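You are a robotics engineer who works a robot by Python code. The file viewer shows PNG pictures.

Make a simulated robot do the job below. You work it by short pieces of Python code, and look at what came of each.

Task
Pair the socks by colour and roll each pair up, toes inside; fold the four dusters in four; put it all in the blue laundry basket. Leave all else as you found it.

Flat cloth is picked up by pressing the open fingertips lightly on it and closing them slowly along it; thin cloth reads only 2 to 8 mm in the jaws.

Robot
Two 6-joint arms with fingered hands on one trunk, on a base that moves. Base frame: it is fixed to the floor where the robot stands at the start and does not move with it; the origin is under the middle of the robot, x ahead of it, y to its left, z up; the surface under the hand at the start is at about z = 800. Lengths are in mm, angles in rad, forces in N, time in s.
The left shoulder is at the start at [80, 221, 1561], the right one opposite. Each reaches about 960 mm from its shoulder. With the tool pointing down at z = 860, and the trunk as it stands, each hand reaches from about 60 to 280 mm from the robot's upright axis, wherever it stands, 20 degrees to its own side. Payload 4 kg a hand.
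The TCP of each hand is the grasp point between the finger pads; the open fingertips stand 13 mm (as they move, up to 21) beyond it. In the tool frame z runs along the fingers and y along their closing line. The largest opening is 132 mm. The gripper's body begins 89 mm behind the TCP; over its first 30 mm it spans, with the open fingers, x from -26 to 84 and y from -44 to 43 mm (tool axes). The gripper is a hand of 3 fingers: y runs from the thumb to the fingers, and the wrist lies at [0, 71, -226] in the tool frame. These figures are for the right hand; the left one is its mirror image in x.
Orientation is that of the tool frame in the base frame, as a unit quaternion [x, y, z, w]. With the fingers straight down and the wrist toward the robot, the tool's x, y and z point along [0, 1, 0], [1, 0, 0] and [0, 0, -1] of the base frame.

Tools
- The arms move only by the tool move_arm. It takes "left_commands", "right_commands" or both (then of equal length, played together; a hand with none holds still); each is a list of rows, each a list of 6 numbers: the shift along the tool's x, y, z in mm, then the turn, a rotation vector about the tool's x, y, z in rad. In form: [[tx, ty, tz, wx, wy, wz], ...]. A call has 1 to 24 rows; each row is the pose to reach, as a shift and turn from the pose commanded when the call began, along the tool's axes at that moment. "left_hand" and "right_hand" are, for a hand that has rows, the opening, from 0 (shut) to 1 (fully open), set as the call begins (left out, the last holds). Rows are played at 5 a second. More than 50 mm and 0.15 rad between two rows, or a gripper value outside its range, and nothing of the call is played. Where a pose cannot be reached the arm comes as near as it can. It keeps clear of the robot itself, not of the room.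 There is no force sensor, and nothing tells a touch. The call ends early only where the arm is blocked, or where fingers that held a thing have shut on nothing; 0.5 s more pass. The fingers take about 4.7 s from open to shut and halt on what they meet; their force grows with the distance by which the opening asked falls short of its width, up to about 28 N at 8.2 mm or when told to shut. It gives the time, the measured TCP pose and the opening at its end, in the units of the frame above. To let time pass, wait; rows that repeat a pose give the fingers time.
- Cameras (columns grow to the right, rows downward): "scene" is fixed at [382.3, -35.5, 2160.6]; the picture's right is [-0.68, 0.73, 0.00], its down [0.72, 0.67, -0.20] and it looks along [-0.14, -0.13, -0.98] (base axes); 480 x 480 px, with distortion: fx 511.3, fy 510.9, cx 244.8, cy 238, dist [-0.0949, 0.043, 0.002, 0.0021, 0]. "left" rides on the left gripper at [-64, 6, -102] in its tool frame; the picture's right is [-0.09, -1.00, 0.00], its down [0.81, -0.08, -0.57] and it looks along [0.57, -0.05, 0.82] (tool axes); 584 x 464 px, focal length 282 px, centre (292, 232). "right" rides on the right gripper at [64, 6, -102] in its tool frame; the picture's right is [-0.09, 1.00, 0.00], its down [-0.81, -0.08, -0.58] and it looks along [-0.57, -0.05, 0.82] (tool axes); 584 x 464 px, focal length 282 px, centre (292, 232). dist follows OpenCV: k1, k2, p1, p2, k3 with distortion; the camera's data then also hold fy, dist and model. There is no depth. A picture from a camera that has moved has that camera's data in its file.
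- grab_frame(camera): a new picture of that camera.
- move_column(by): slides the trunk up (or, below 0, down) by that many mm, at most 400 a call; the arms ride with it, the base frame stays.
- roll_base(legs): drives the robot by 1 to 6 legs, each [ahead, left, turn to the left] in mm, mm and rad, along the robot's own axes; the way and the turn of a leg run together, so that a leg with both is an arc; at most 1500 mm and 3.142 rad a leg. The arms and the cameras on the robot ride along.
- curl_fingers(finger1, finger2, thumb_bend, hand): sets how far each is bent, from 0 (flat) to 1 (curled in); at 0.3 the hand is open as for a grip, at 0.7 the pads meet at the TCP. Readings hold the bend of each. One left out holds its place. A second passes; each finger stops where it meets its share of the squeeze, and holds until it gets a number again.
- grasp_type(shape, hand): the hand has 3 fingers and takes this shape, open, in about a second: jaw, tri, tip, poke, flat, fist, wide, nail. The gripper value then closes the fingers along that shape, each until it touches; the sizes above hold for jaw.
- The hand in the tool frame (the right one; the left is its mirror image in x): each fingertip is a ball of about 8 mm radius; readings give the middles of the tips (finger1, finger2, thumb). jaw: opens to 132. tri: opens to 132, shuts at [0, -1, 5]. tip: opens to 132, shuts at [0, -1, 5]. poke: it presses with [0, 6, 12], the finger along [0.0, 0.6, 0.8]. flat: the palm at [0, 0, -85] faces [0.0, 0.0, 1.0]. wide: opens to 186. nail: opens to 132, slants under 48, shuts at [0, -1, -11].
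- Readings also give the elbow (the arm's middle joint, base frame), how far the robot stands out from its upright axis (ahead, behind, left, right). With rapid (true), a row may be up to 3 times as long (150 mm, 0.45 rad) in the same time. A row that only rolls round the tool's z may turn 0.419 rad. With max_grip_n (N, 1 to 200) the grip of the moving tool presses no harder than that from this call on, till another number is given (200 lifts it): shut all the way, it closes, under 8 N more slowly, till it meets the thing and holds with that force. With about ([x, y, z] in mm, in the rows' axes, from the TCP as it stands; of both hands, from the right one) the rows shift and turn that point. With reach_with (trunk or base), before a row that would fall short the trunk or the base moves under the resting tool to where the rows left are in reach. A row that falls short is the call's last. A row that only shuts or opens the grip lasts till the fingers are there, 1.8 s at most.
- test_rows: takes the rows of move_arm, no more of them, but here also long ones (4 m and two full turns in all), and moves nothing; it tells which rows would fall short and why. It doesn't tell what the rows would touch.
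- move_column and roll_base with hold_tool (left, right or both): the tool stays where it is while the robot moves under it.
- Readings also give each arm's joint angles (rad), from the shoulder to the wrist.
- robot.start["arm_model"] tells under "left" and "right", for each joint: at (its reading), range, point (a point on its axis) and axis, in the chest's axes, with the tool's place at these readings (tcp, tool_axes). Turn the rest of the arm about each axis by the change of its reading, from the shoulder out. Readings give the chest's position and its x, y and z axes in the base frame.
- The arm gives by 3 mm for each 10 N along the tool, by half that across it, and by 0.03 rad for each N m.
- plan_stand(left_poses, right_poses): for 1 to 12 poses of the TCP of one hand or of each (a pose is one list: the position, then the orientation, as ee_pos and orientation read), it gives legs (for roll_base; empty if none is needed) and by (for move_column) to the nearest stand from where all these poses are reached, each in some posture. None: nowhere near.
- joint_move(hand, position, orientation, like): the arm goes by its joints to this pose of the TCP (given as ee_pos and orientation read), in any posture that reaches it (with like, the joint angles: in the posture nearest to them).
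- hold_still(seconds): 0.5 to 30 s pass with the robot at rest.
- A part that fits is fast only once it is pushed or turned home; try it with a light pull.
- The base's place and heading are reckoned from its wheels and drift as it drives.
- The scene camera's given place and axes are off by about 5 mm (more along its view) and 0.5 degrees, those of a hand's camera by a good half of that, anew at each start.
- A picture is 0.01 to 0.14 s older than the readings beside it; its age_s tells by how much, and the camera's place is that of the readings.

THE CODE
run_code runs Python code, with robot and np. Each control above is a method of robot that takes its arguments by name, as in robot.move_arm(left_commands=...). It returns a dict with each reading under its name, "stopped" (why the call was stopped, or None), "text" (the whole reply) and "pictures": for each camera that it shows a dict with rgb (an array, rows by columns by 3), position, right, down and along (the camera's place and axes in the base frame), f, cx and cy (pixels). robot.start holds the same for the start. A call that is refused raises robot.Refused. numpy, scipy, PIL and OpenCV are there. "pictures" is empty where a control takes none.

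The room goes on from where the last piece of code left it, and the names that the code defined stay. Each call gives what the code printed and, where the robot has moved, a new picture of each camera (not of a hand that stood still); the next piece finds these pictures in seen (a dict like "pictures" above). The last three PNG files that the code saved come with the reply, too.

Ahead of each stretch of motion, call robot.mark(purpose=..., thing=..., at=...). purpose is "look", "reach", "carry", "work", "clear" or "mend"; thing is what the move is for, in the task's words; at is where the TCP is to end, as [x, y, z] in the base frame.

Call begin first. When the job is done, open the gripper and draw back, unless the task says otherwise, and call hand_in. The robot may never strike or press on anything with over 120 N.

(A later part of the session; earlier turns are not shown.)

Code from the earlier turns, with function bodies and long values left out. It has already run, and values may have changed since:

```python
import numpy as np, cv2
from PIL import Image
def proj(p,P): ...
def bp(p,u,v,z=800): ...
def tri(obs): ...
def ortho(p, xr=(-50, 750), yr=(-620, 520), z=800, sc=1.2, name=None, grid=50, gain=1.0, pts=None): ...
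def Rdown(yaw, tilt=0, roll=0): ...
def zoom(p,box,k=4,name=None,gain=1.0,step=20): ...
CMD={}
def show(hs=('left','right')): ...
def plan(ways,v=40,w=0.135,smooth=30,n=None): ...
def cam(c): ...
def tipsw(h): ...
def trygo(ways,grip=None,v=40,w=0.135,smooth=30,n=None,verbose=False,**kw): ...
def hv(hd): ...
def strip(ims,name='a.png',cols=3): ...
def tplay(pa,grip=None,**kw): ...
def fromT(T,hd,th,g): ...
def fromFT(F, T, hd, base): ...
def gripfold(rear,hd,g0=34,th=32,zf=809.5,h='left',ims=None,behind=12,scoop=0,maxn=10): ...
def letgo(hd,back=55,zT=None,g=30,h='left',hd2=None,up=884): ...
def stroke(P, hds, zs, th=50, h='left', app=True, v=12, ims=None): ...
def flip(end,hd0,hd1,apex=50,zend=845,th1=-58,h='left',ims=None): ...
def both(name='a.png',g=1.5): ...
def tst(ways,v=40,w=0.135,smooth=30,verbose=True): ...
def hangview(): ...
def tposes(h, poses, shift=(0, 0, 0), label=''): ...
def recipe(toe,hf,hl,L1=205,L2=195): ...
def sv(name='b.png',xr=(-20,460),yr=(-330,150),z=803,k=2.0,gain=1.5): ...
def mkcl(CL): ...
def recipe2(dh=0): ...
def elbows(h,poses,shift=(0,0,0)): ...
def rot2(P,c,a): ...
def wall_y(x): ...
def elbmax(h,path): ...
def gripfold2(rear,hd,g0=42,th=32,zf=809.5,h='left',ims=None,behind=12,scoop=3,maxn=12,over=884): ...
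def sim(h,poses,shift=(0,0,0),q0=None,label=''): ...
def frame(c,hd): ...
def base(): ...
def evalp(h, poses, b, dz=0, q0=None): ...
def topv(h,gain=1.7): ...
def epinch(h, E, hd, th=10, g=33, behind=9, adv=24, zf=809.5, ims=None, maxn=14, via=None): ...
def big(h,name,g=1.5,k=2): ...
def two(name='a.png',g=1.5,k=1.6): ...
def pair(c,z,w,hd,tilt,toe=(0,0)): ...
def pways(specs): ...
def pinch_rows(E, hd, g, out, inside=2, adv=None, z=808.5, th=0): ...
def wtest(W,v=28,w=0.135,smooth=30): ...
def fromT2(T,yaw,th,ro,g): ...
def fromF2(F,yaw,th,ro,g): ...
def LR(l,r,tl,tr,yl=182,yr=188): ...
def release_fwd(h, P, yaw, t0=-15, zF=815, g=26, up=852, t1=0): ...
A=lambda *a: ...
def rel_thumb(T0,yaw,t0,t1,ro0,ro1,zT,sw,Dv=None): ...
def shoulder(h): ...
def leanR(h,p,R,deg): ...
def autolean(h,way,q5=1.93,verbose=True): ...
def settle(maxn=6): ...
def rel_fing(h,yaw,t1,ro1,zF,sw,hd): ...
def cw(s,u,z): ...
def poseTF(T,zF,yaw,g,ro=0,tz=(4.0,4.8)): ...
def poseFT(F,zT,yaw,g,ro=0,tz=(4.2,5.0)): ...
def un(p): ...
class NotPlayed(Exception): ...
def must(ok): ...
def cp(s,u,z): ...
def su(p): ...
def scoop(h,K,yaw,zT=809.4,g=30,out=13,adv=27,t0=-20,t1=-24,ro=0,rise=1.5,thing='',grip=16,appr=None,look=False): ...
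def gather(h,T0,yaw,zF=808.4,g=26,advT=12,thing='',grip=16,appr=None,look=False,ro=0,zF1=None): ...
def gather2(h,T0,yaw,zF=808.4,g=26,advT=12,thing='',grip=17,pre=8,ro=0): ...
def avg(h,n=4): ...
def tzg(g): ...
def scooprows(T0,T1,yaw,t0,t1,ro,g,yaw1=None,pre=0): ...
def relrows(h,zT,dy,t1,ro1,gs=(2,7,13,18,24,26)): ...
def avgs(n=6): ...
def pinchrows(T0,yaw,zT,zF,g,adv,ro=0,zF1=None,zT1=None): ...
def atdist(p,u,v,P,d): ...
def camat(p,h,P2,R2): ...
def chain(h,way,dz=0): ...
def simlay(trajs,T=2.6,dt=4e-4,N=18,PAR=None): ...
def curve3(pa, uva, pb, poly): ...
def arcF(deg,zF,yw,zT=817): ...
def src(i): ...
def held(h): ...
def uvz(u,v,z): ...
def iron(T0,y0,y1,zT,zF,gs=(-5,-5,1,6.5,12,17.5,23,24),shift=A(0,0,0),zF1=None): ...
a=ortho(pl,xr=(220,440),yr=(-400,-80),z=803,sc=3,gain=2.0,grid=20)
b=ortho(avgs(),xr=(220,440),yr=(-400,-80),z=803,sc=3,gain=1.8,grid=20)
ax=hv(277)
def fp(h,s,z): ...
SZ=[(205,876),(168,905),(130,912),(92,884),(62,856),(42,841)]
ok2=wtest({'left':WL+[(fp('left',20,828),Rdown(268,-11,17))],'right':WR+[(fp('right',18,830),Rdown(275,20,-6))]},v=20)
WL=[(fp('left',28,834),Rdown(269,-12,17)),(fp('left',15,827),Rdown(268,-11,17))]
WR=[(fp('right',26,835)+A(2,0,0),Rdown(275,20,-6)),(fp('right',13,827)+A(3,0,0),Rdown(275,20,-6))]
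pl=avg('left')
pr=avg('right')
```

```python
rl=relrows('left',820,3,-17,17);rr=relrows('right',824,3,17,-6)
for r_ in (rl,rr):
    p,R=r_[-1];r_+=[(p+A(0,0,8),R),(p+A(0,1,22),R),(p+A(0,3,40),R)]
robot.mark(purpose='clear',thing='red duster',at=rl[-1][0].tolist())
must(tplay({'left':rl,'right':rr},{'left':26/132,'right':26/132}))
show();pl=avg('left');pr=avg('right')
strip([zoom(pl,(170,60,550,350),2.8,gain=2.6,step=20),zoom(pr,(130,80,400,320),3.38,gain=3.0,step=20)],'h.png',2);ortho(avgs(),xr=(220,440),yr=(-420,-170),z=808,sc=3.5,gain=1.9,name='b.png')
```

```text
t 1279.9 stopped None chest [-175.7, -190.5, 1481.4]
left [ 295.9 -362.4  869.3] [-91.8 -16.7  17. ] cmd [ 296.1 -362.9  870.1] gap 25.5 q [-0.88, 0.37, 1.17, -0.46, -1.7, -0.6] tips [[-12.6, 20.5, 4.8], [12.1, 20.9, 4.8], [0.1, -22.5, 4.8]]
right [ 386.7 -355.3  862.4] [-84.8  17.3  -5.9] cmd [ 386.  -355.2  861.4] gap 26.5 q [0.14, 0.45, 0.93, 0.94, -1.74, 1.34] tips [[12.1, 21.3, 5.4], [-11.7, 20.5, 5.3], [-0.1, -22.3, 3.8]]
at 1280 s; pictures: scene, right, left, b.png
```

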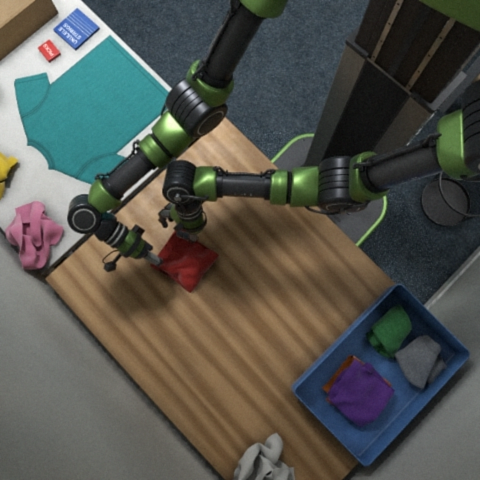

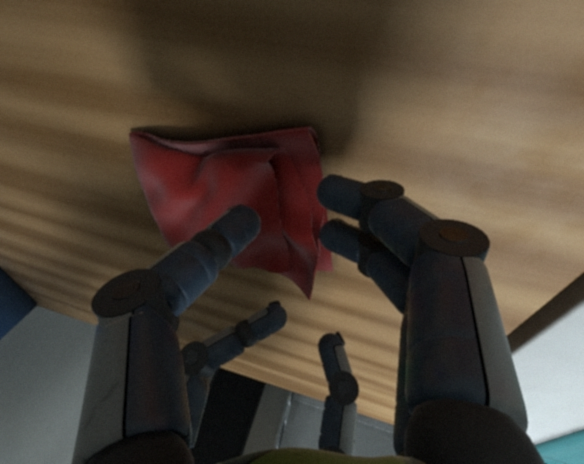

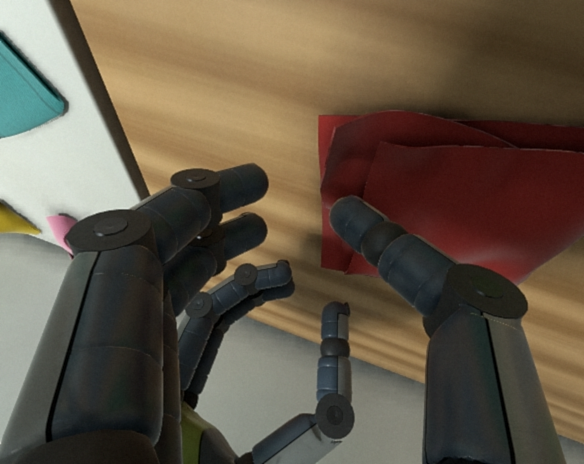

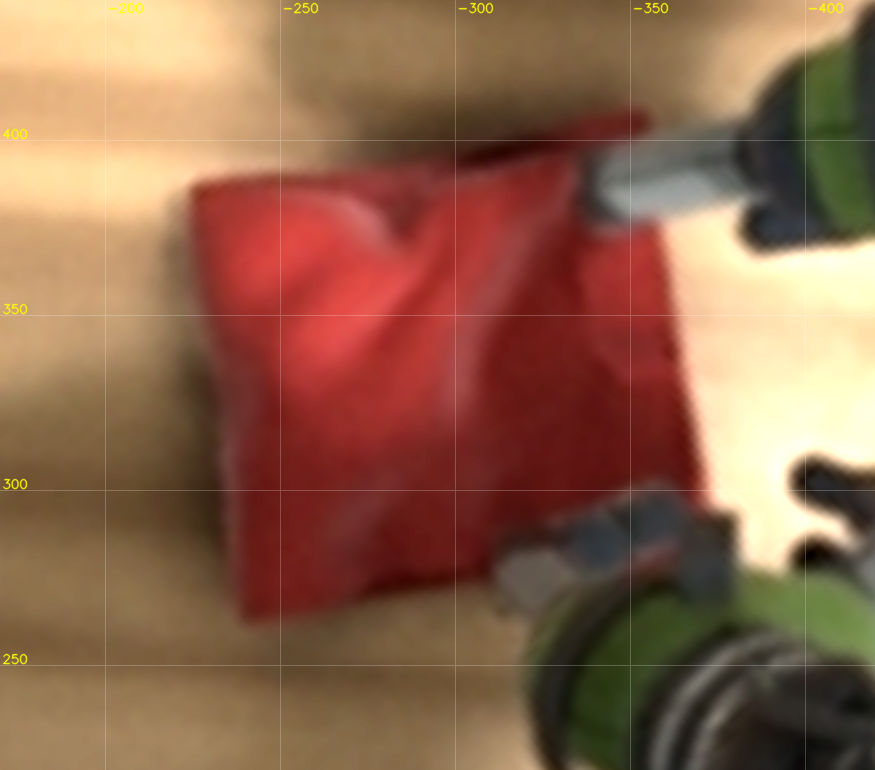

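View /workdir/runs/start0/h.png

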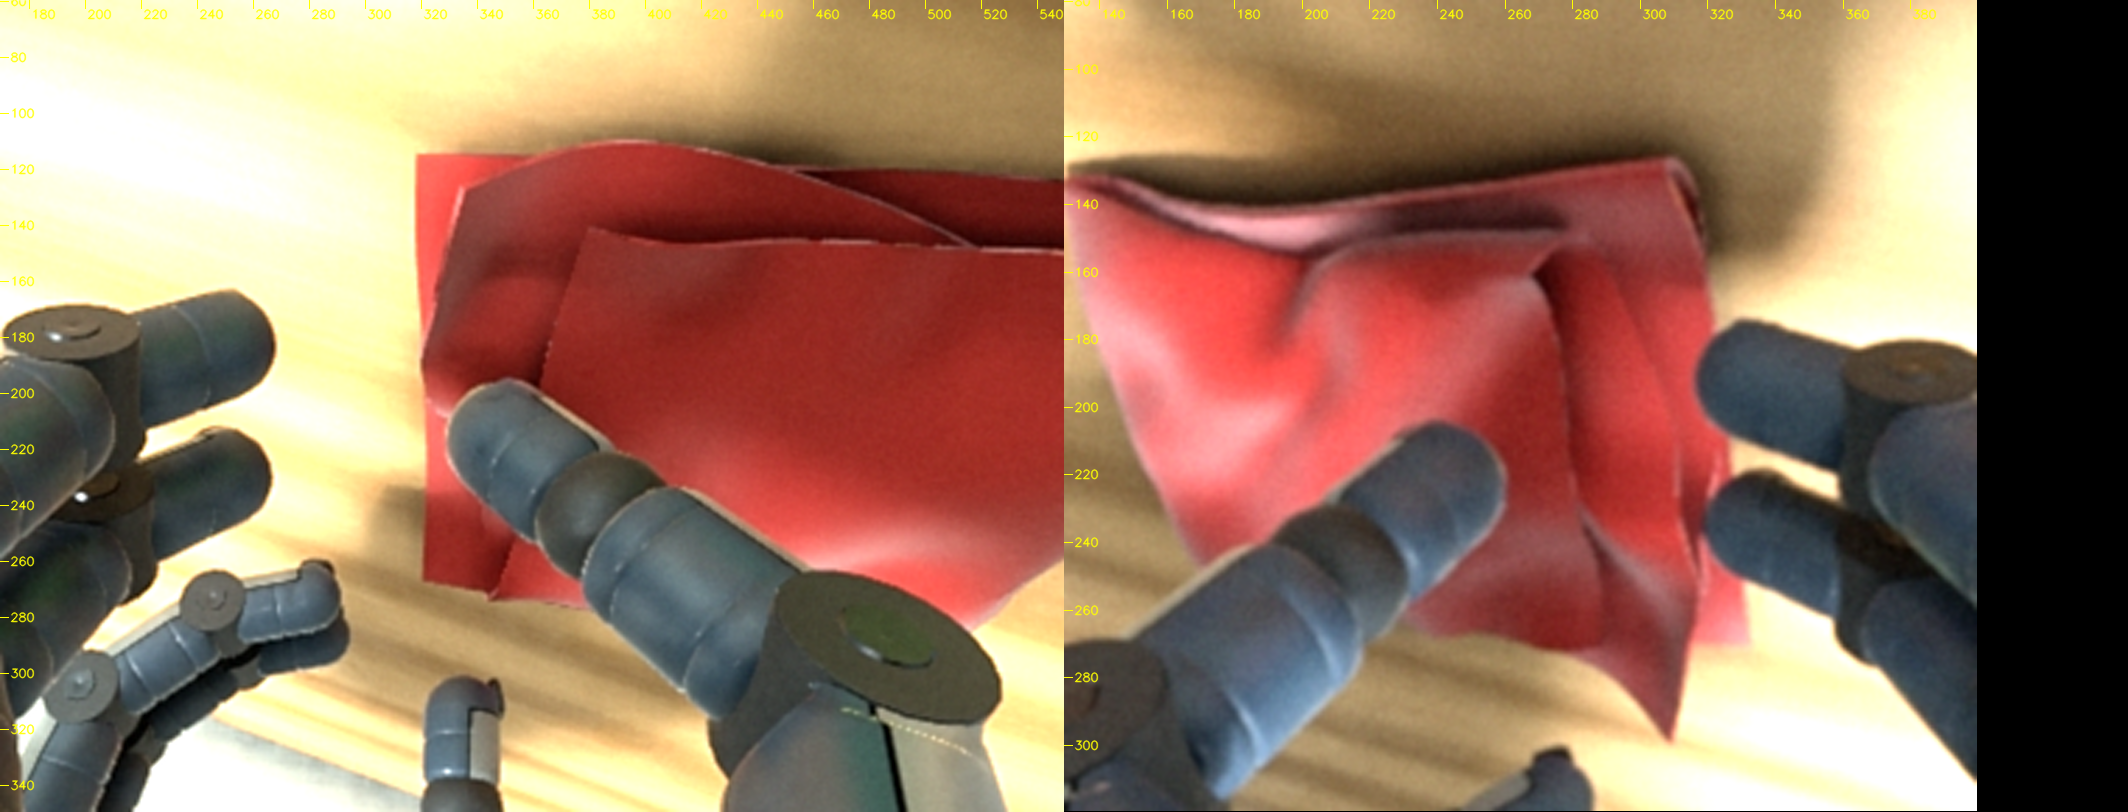

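```python
for nm,a,b in (('bottom',(318,115),(333,270)),('third',(335,127),(309,298)),('top',(380,140),(288,272))): print(nm,tri([(pl,*a),(pr,*b)]))
ax=hv(277);SP=A(329,-229.5,0)
T0=SP-ax*16+A(0,0,808.6)
PL,RL=fromT2(T0,276,-24,2,48)
PR,RR=fromT2(A(335,-338,813.5),262,-4,0,26.5)
WL=[(A(300,-320,884),Rdown(271,-19,14)),(PL+A(-4,22,40),RL),(PL+A(0,6,7),RL),(PL,RL)]
WR=[(A(384,-362,874),Rdown(272,14,-6)),(A(358,-362,866),Rdown(266,4,-3)),(PR+A(0,0,18),RR),(PR,RR)]
robot.mark(purpose='reach',thing='red duster: take the folded packet',at=PL.tolist())
if wtest({'left':WL,'right':WR},v=22,smooth=14): must(trygo({'left':WL,'right':WR},{'left':48/132},v=22,smooth=14))
show();print(np.round(tipsw('left'),1),np.round(tipsw('right'),1))
two('g.png',2.2,1.5)
```

```text
bottom (array([ 285.68313353, -371.58763849,  800.22104447]), [array([-1.9, -0.6]), array([-1.3, -0.5])])
third (array([ 275.759878  , -358.02854997,  825.19080193]), [array([-2.3, -0.9]), array([-1.4, -0.5])])
top (array([ 284.66764313, -336.27684875,  812.01419429]), [array([-2.9, -1.4]), array([-2. , -0.4])])
left n 10 err 0.3@0 margin 0.25 dq 0.10 step 21 0.043 zmin 826 wrist xmax 319 ymax -201 zmin 1061 qend [-0.53, 0.31, 1.15, -0.24, -1.61, -0.9]
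right n 10 err 0.2@8 margin 0.28 dq 0.12 step 11 0.070 zmin 819 wrist xmax 417 ymax -414 zmin 1049 qend [0.0, 0.13, 1.35, 0.63, -1.43, 1.63]
    ['every row is in reach'] (374, array([  12.,  -33., 1127.]))
t 1282.7 stopped None chest [-176.5, -189.4, 1481.5]
left [ 330.3 -240.4  826.7] [-84.1 -23.8   2. ] cmd [ 329.9 -242.   825.7] gap 47.2 q [-0.53, 0.3, 1.17, -0.24, -1.62, -0.91] tips [[-11.8, 31.6, 4.6], [12.0, 31.9, 4.2], [0.2, -32.1, 3.7]]
right [ 332.9 -358.7  820.7] [-98.1  -3.8   0. ] cmd [ 331.9 -359.7  819. ] gap 26.5 q [0.0, 0.13, 1.37, 0.63, -1.43, 1.64] tips [[12.1, 21.3, 5.4], [-11.7, 20.5, 5.3], [-0.1, -22.3, 3.8]]
[[ 321.9 -272.4  834.9]
 [ 345.5 -269.7  836.1]
 [ 327.8 -212.6  810.4]] [[ 341.8 -381.8  816.7]
 [ 318.4 -377.6  816.8]
 [ 335.9 -336.9  815.4]]
at 1283 s; pictures: scene, right, left, g.png
```

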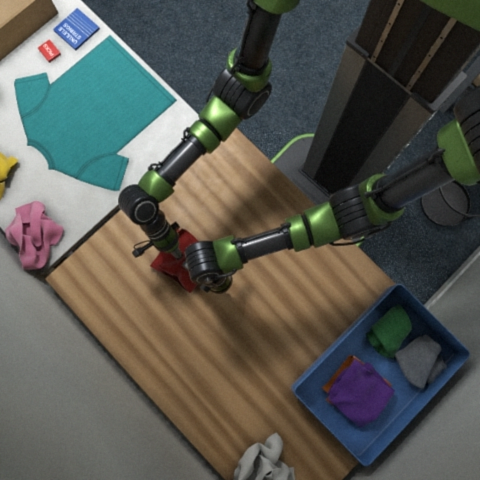

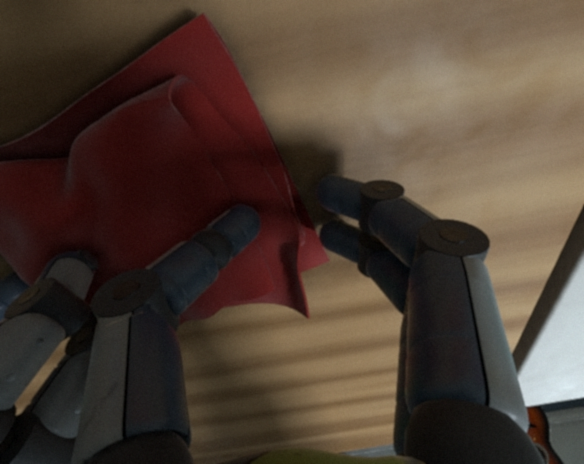

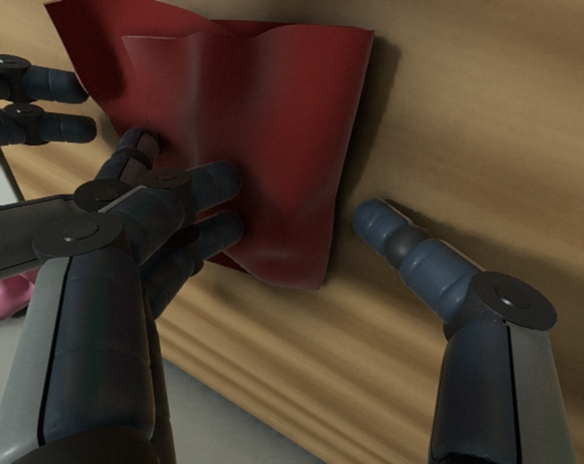

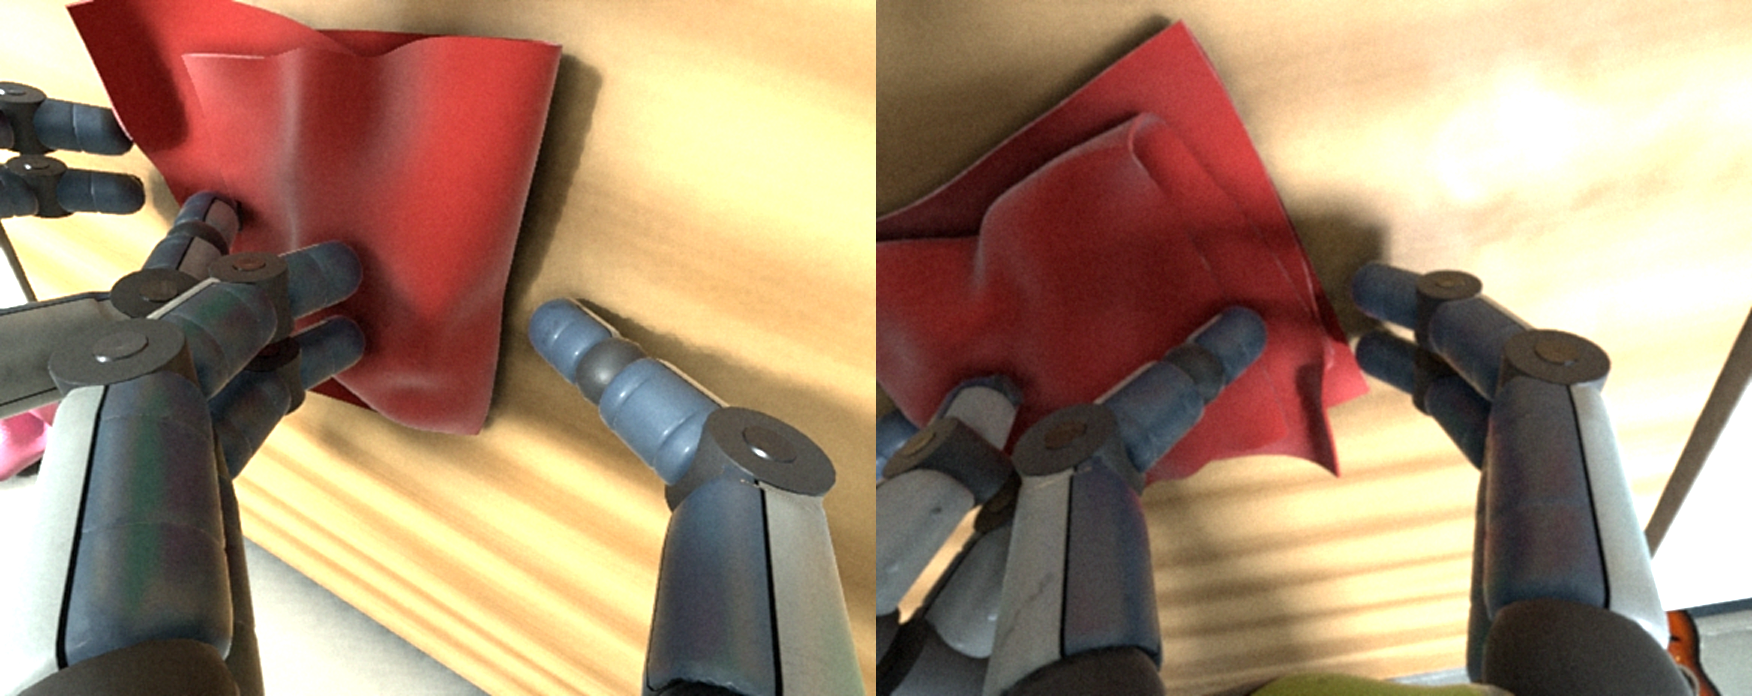

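```python
pr0,Rr0=CMD['right']
RL_=[fromT2(T0+ax*d,276,t,2,47.5) for d,t in ((0,-20),(1,-17),(7,-17),(14,-17),(21,-17),(23,-17))]
RR_=[(pr0+A(0,dy,dz),Rr0) for dy,dz in ((0,8),(-3,13),(-8,14),(-12,14),(-14,14),(-14,14))]
robot.mark(purpose='work',thing='red duster: even up the layers',at=RL_[-1][0].tolist())
must(tplay({'left':RL_,'right':RR_}))
print(np.round(tipsw('left'),1),np.round(tipsw('right'),1))
pl=avg('left');pr=avg('right')
two('g.png',2.2,1.5)
a=ortho(pl,xr=(240,420),yr=(-400,-200),z=812,sc=4,gain=2.2,grid=20,pts=tipsw('left'));b=ortho(pr,xr=(240,420),yr=(-400,-200),z=810,sc=4,gain=2.4,grid=20)
Image.fromarray(np.hstack([a,b])).save('c.png')
```

```text
[[ 325.1 -297.9  828.1]
 [ 348.8 -295.3  829.4]
 [ 331.3 -233.9  810. ]] [[ 341.1 -395.8  830. ]
 [ 317.7 -391.6  830.1]
 [ 335.2 -350.9  828.7]]
at 1285 s; pictures: scene, right, left, g.png, c.png
```

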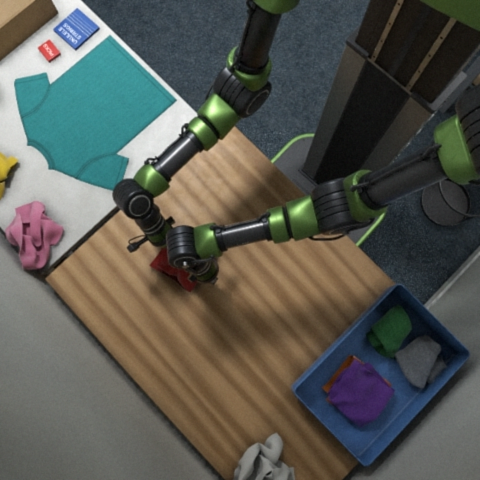

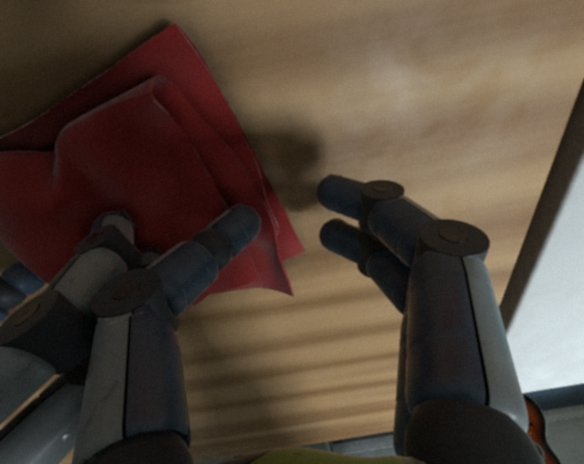

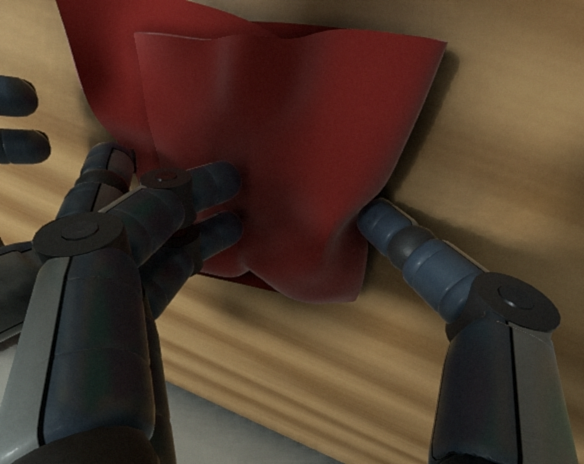

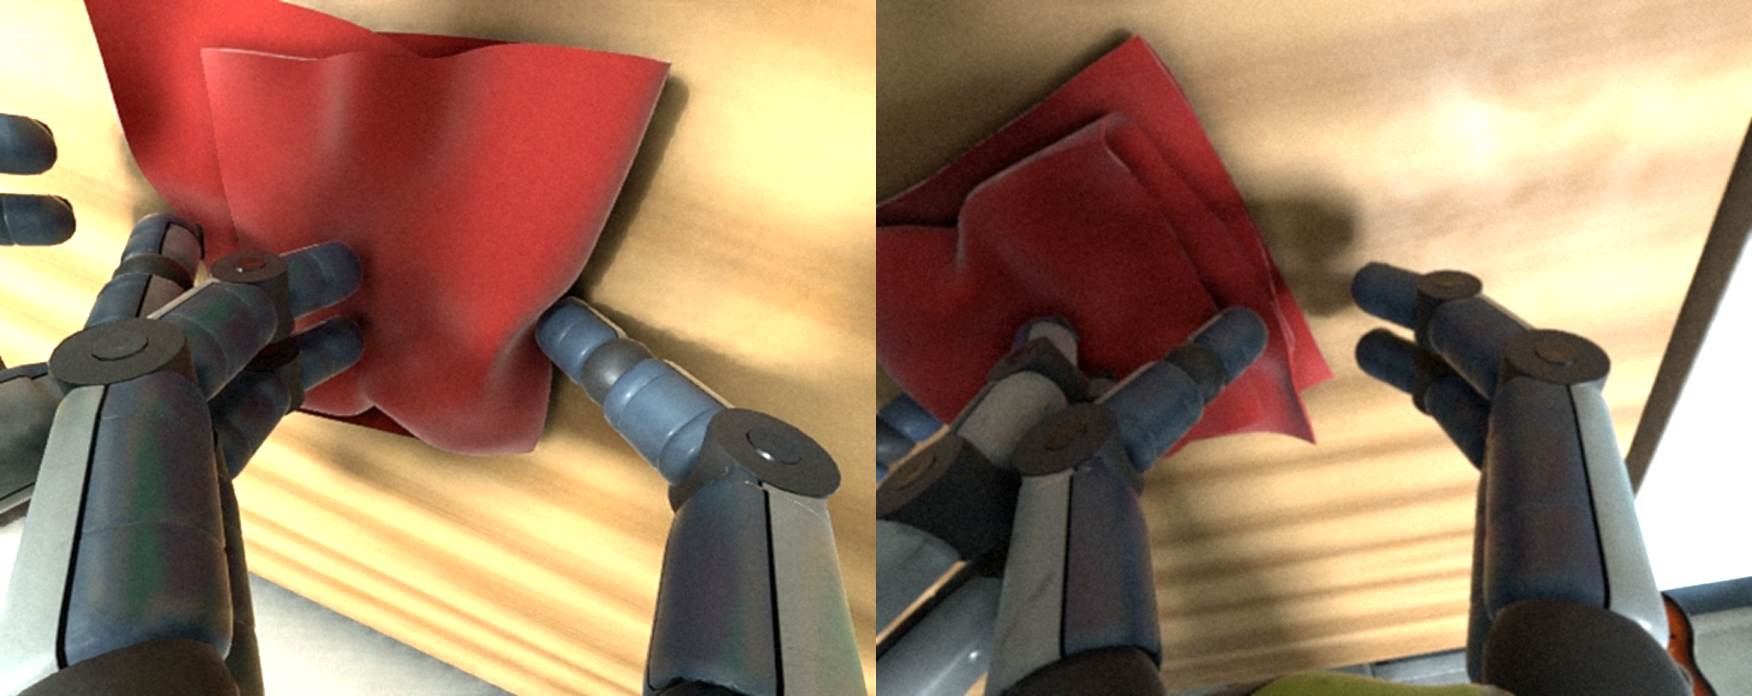

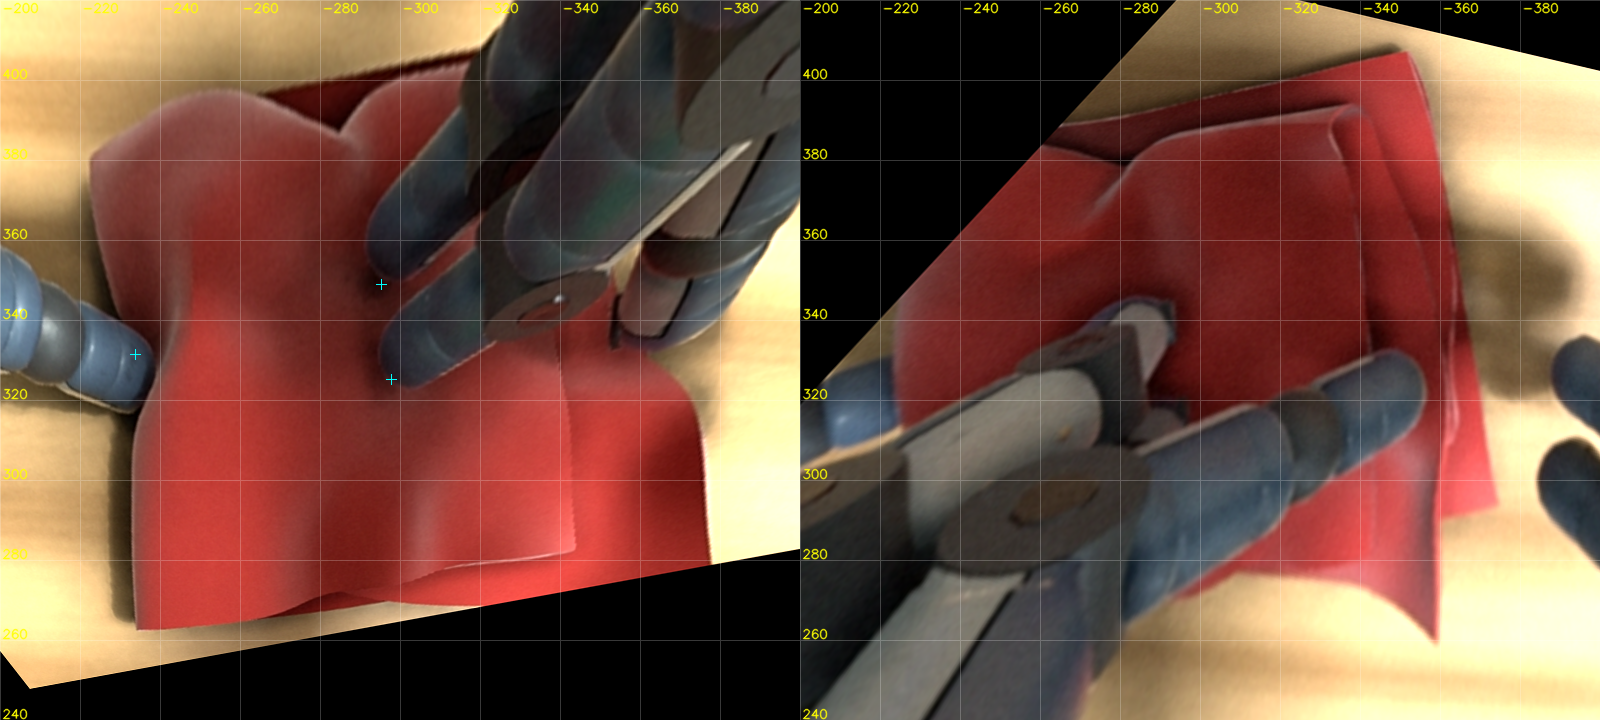

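```python
pr1,Rr1=CMD['right']
Tn=T0+ax*23
rows=[fromT2(Tn+A(0,0,-0.8),276,-24,2,47.5)]
rows+=[fromT2(Tn+ax*2.6*(i+1)+A(0,0,-0.9),276,-25,2,max(25,47.5-5.6*(i+1))) for i in range(4)]
RR_=[(pr1+A(0,0,dz),Rr1) for dz in (-9,-13.5,-14,-14,-14)]
robot.mark(purpose='work',thing='red duster: pinch the packet at its fold',at=rows[-1][0].tolist())
must(tplay({'left':rows[:1],'right':RR_[:1]}))
must(tplay({'left':rows[1:],'right':RR_[1:]},{'left':25/132}))
i0=cv2.resize(zoom(cam('left'),(100,0,460,340),3,gain=2.6,step=0),(936,884))
rows=scooprows(Tn+ax*10.4+A(0,0,-0.9),Tn+ax*25+A(0,0,0.8),276,-25,-24,2,25)
must(tplay({'left':rows},{'left':0},max_grip_n=20))
show(('left',));print(np.round(tipsw('left'),1))
i1=cv2.resize(zoom(cam('left'),(100,0,460,340),3,gain=2.6,step=0),(936,884))
strip([i0,i1],'p.png',2)
```

```text
t 1288.5 stopped None chest [-176.3, -189.9, 1481.4]
left [ 333.2 -265.5  817. ] [-84.3 -23.9   2.2] cmd [ 333.3 -266.5  816.1] gap 9.0 q [-0.57, 0.35, 1.06, -0.24, -1.57, -0.86] tips [[-11.5, 10.0, 4.4], [12.7, 9.1, 2.2], [0.4, -7.0, 0.8]]
[[ 323.  -277.7  816.6]
 [ 346.8 -273.2  819.1]
 [ 333.  -259.4  813.4]]
at 1289 s; pictures: scene, right, left, p.png
```

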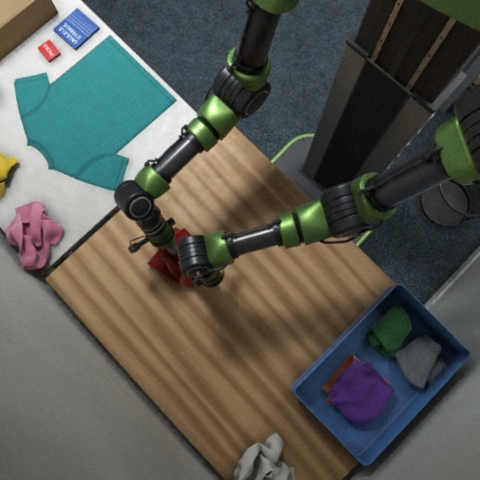

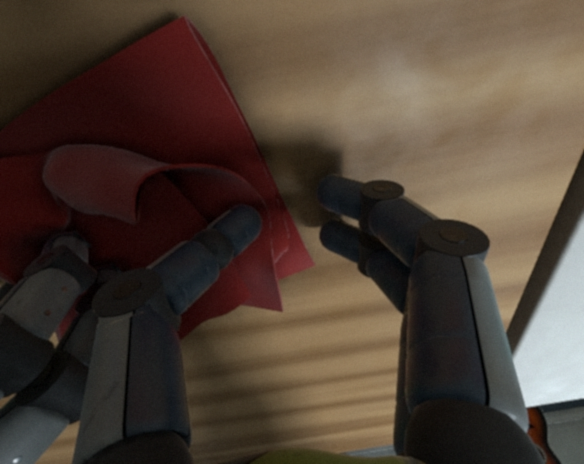

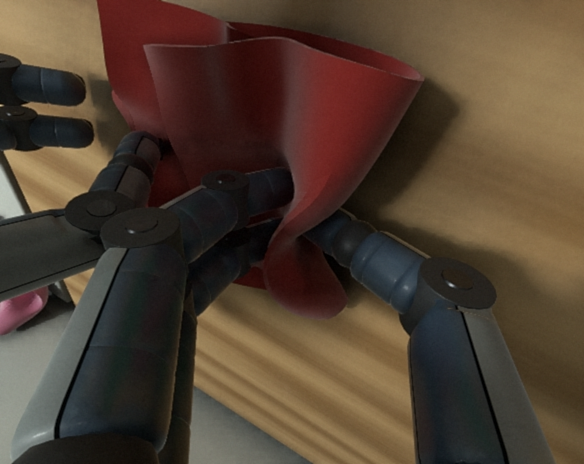

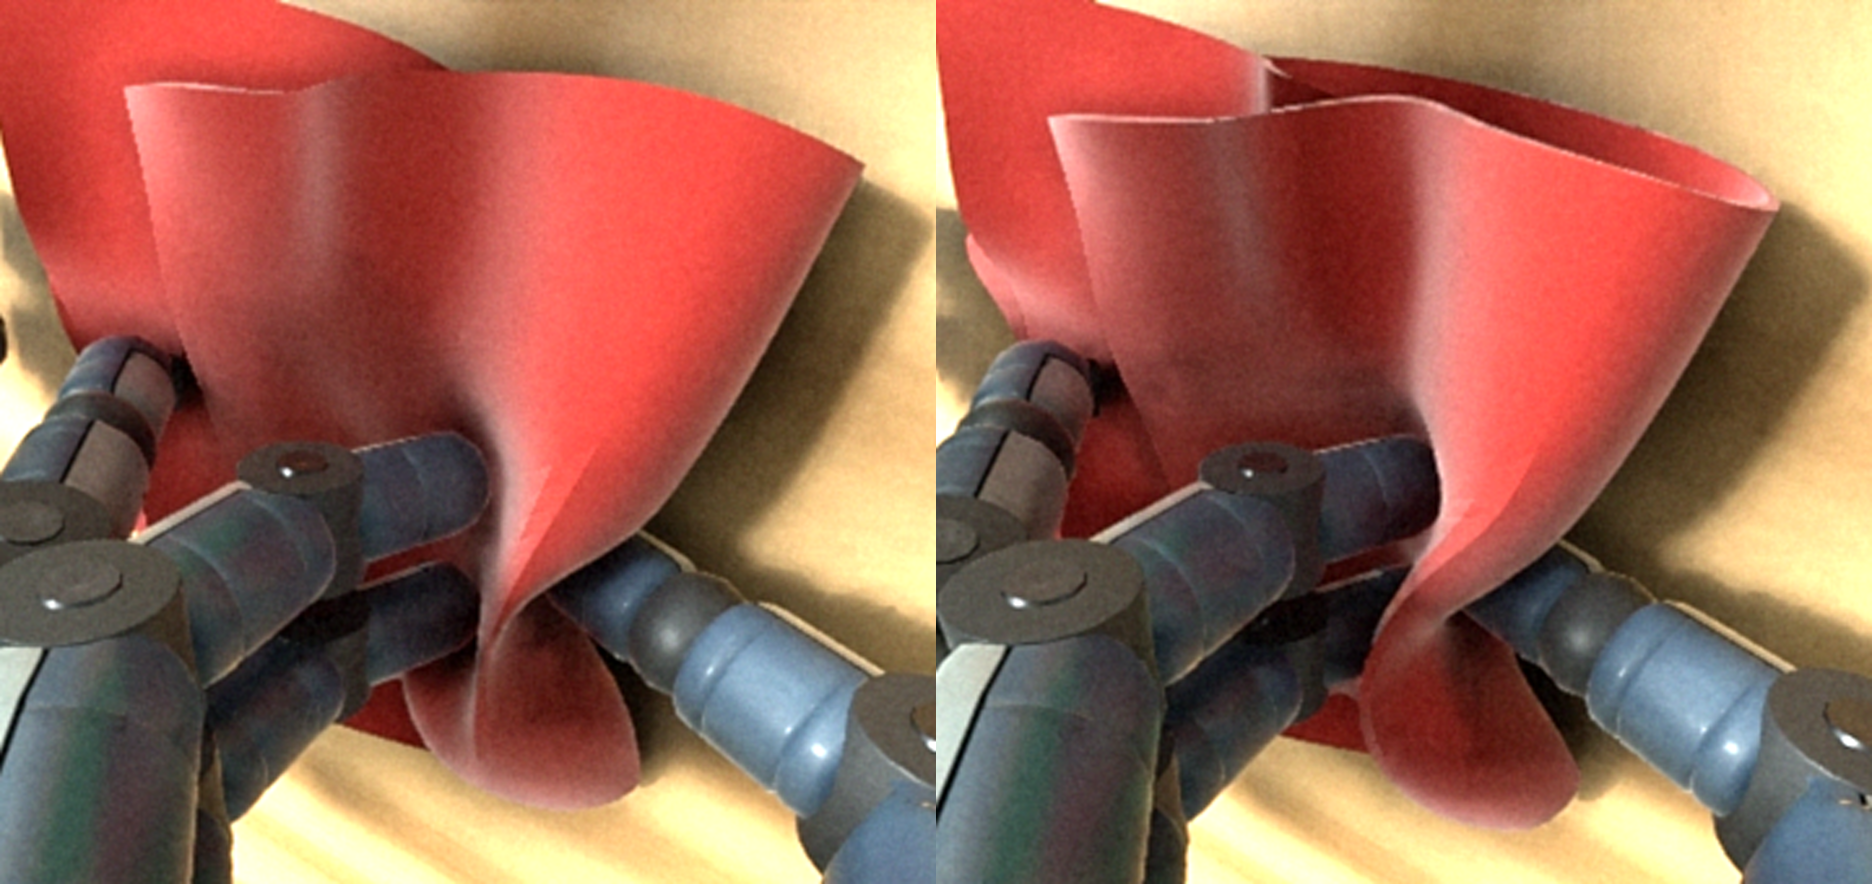

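```python
pl=avg('left');pr=avg('right')
zoom(pr,(0,0,340,350),3,gain=2.8,step=20,name='a.png');ortho(avgs(),xr=(220,440),yr=(-420,-170),z=812,sc=3.5,gain=1.9,name='b.png')
print(tri([(pl,145,45),(pr,187,320)]))
```

```text
(array([ 286.47187833, -314.67028624,  830.84503066]), [array([20.7, 24.5]), array([11.8, 10.5])])
at 1289 s; pictures: a.png, b.png
```

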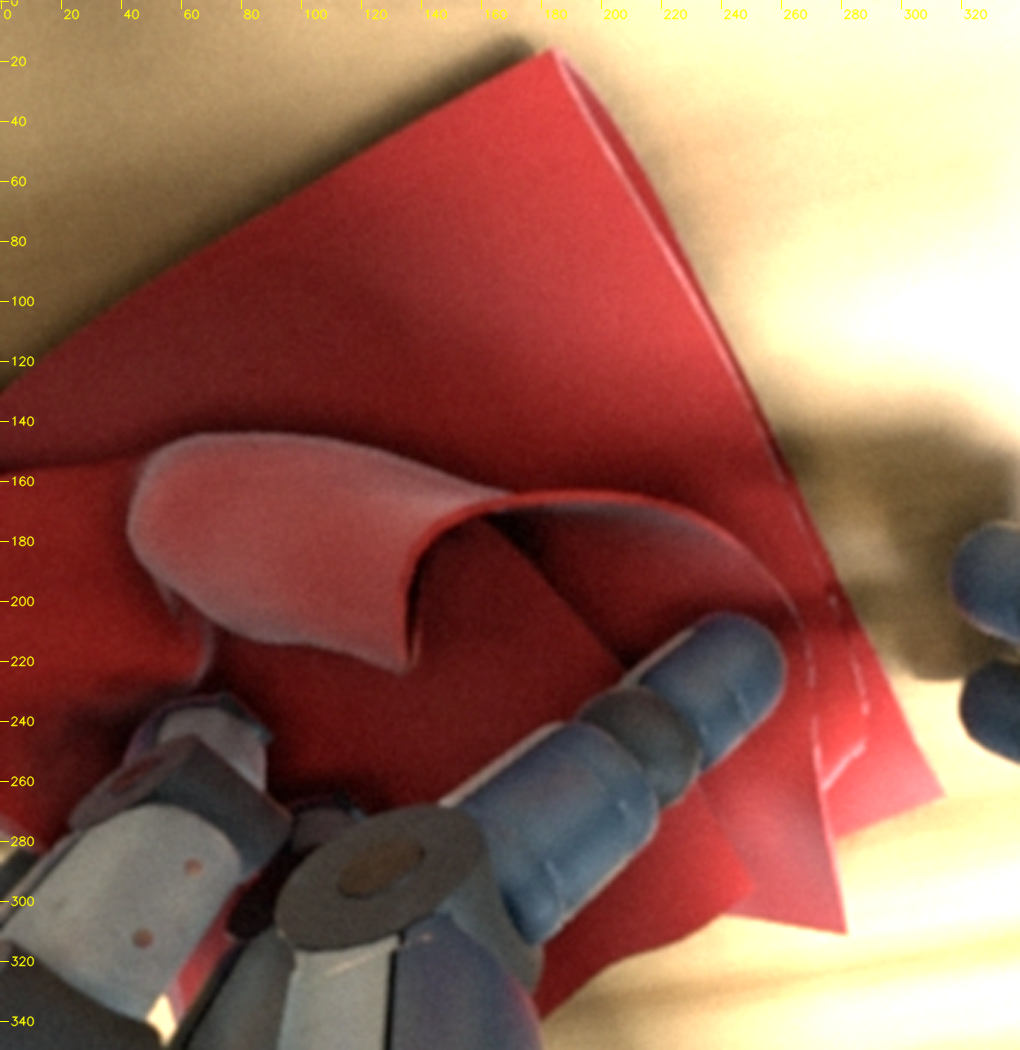

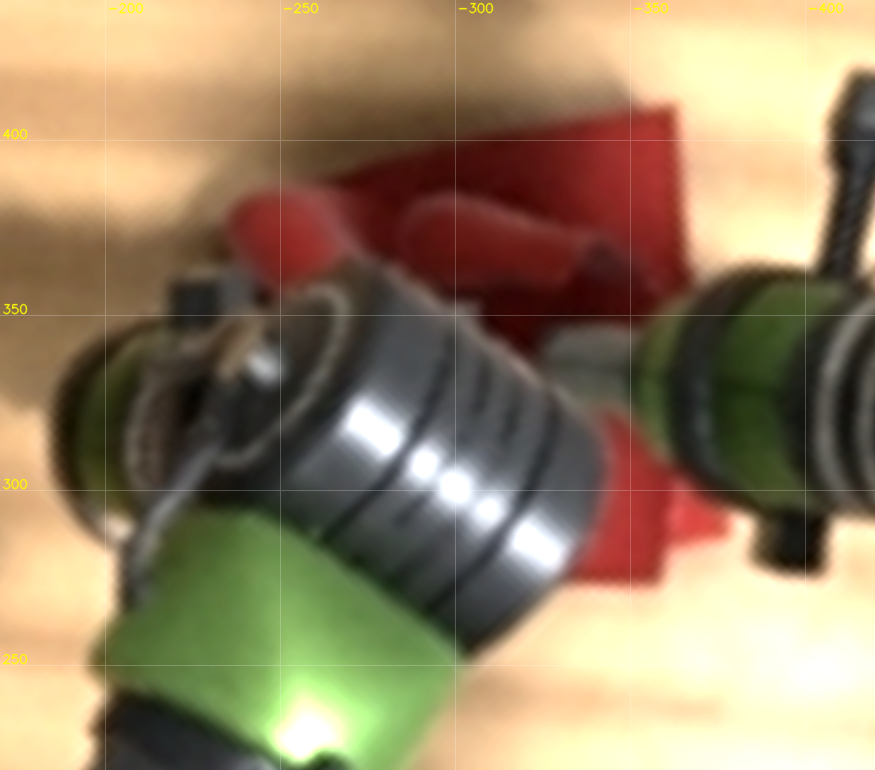

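```python
p0,R0=CMD['left'];pr0,Rr0=CMD['right']
robot.mark(purpose='carry',thing='red duster',at=(p0+A(0,-5,36)).tolist())
rr=plan({'right':[(pr0+A(0,-8,22),Rr0),(pr0+A(-8,-35,55),Rr0)]},n=7,smooth=12)['right']
rl=[(p0,R0)]*2+[(p0+A(0,-2.0*k,7.2*k),R0) for k in range(1,6)]
must(tplay({'left':rl,'right':rr}))
show(('left',));two('g.png',2.2,1.5)
```

```text
t 1290.4 stopped None chest [-176.1, -190.1, 1481.4]
left [ 333.2 -275.7  851.9] [-84.2 -23.8   2.3] cmd [ 333.3 -276.5  852.1] gap 8.5 q [-0.59, 0.35, 1.18, -0.24, -1.68, -0.86] tips [[-11.9, 9.1, 3.7], [11.6, 8.6, 2.6], [0.4, -7.0, 0.8]]
at 1290 s; pictures: scene, right, left, g.png
```

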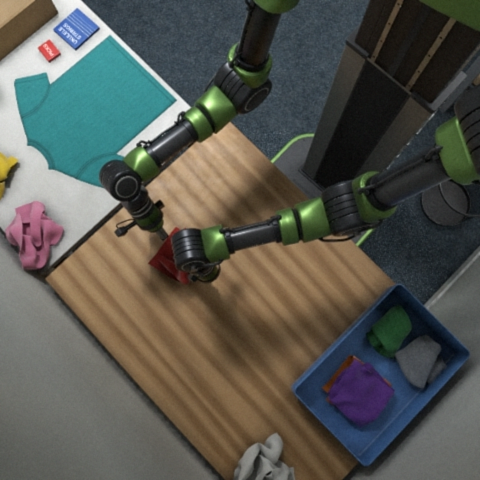

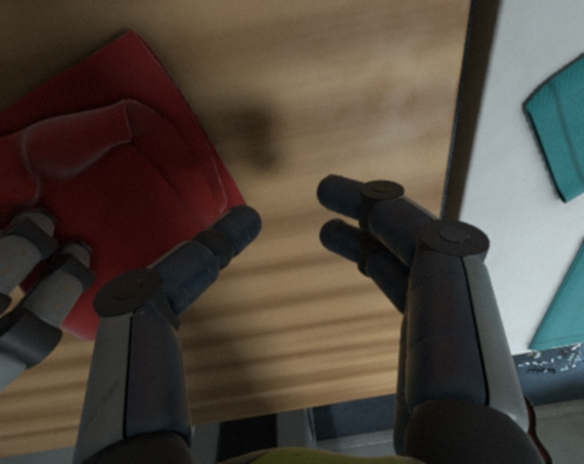

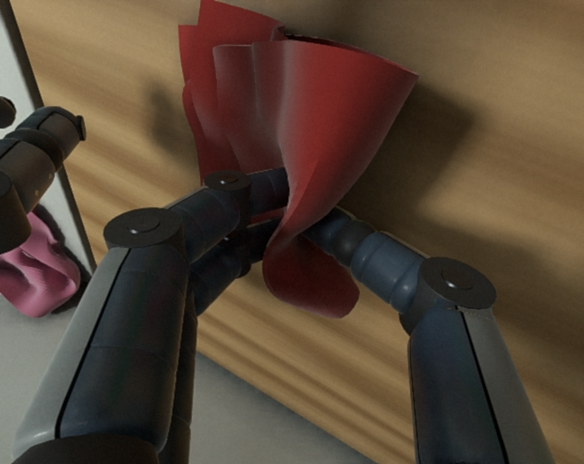

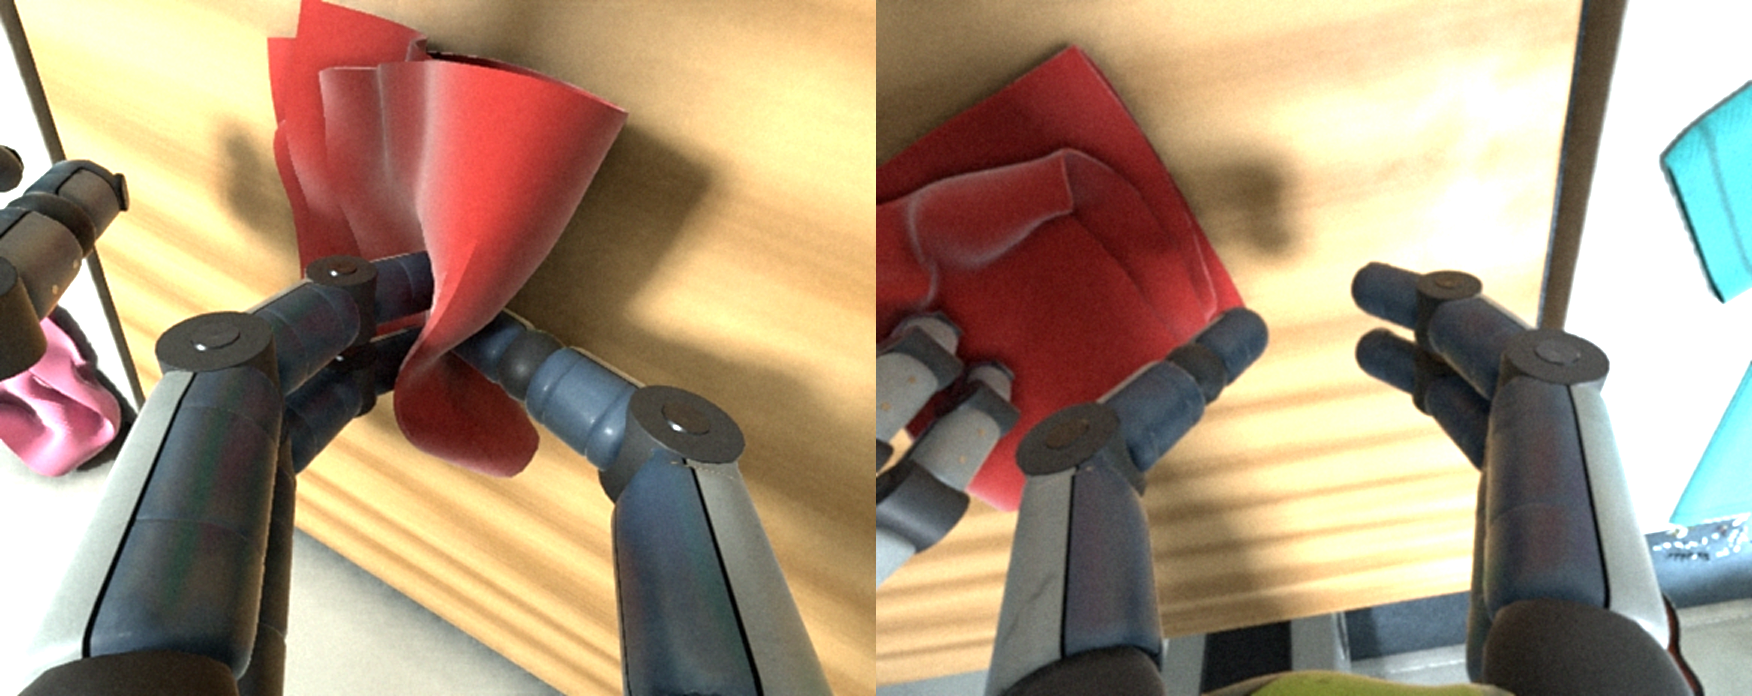

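```python
robot.mark(purpose='carry',thing='red duster',at=[330,-285,965])
must(trygo({'left':[(A(333,-292,890),Rdown(275,-28,2)),(A(333,-300,925),Rdown(274,-32,4)),(A(330,-285,965),Rdown(272,-34,8))]},v=18,smooth=20))
show(('left',));two('g.png',2.2,1.5)
```

```text
t 1292.6 stopped None chest [-176.0, -189.9, 1481.4]
left [ 330.  -284.3  965. ] [-88.1 -33.8   7.8] cmd [ 330. -285.  965.] gap 7.2 q [-0.56, 0.24, 1.62, -0.16, -1.84, -0.93] tips [[-11.9, 9.1, 3.7], [12.4, 9.3, 4.6], [-0.1, -7.4, 2.1]]
at 1293 s; pictures: scene, left, g.png
```

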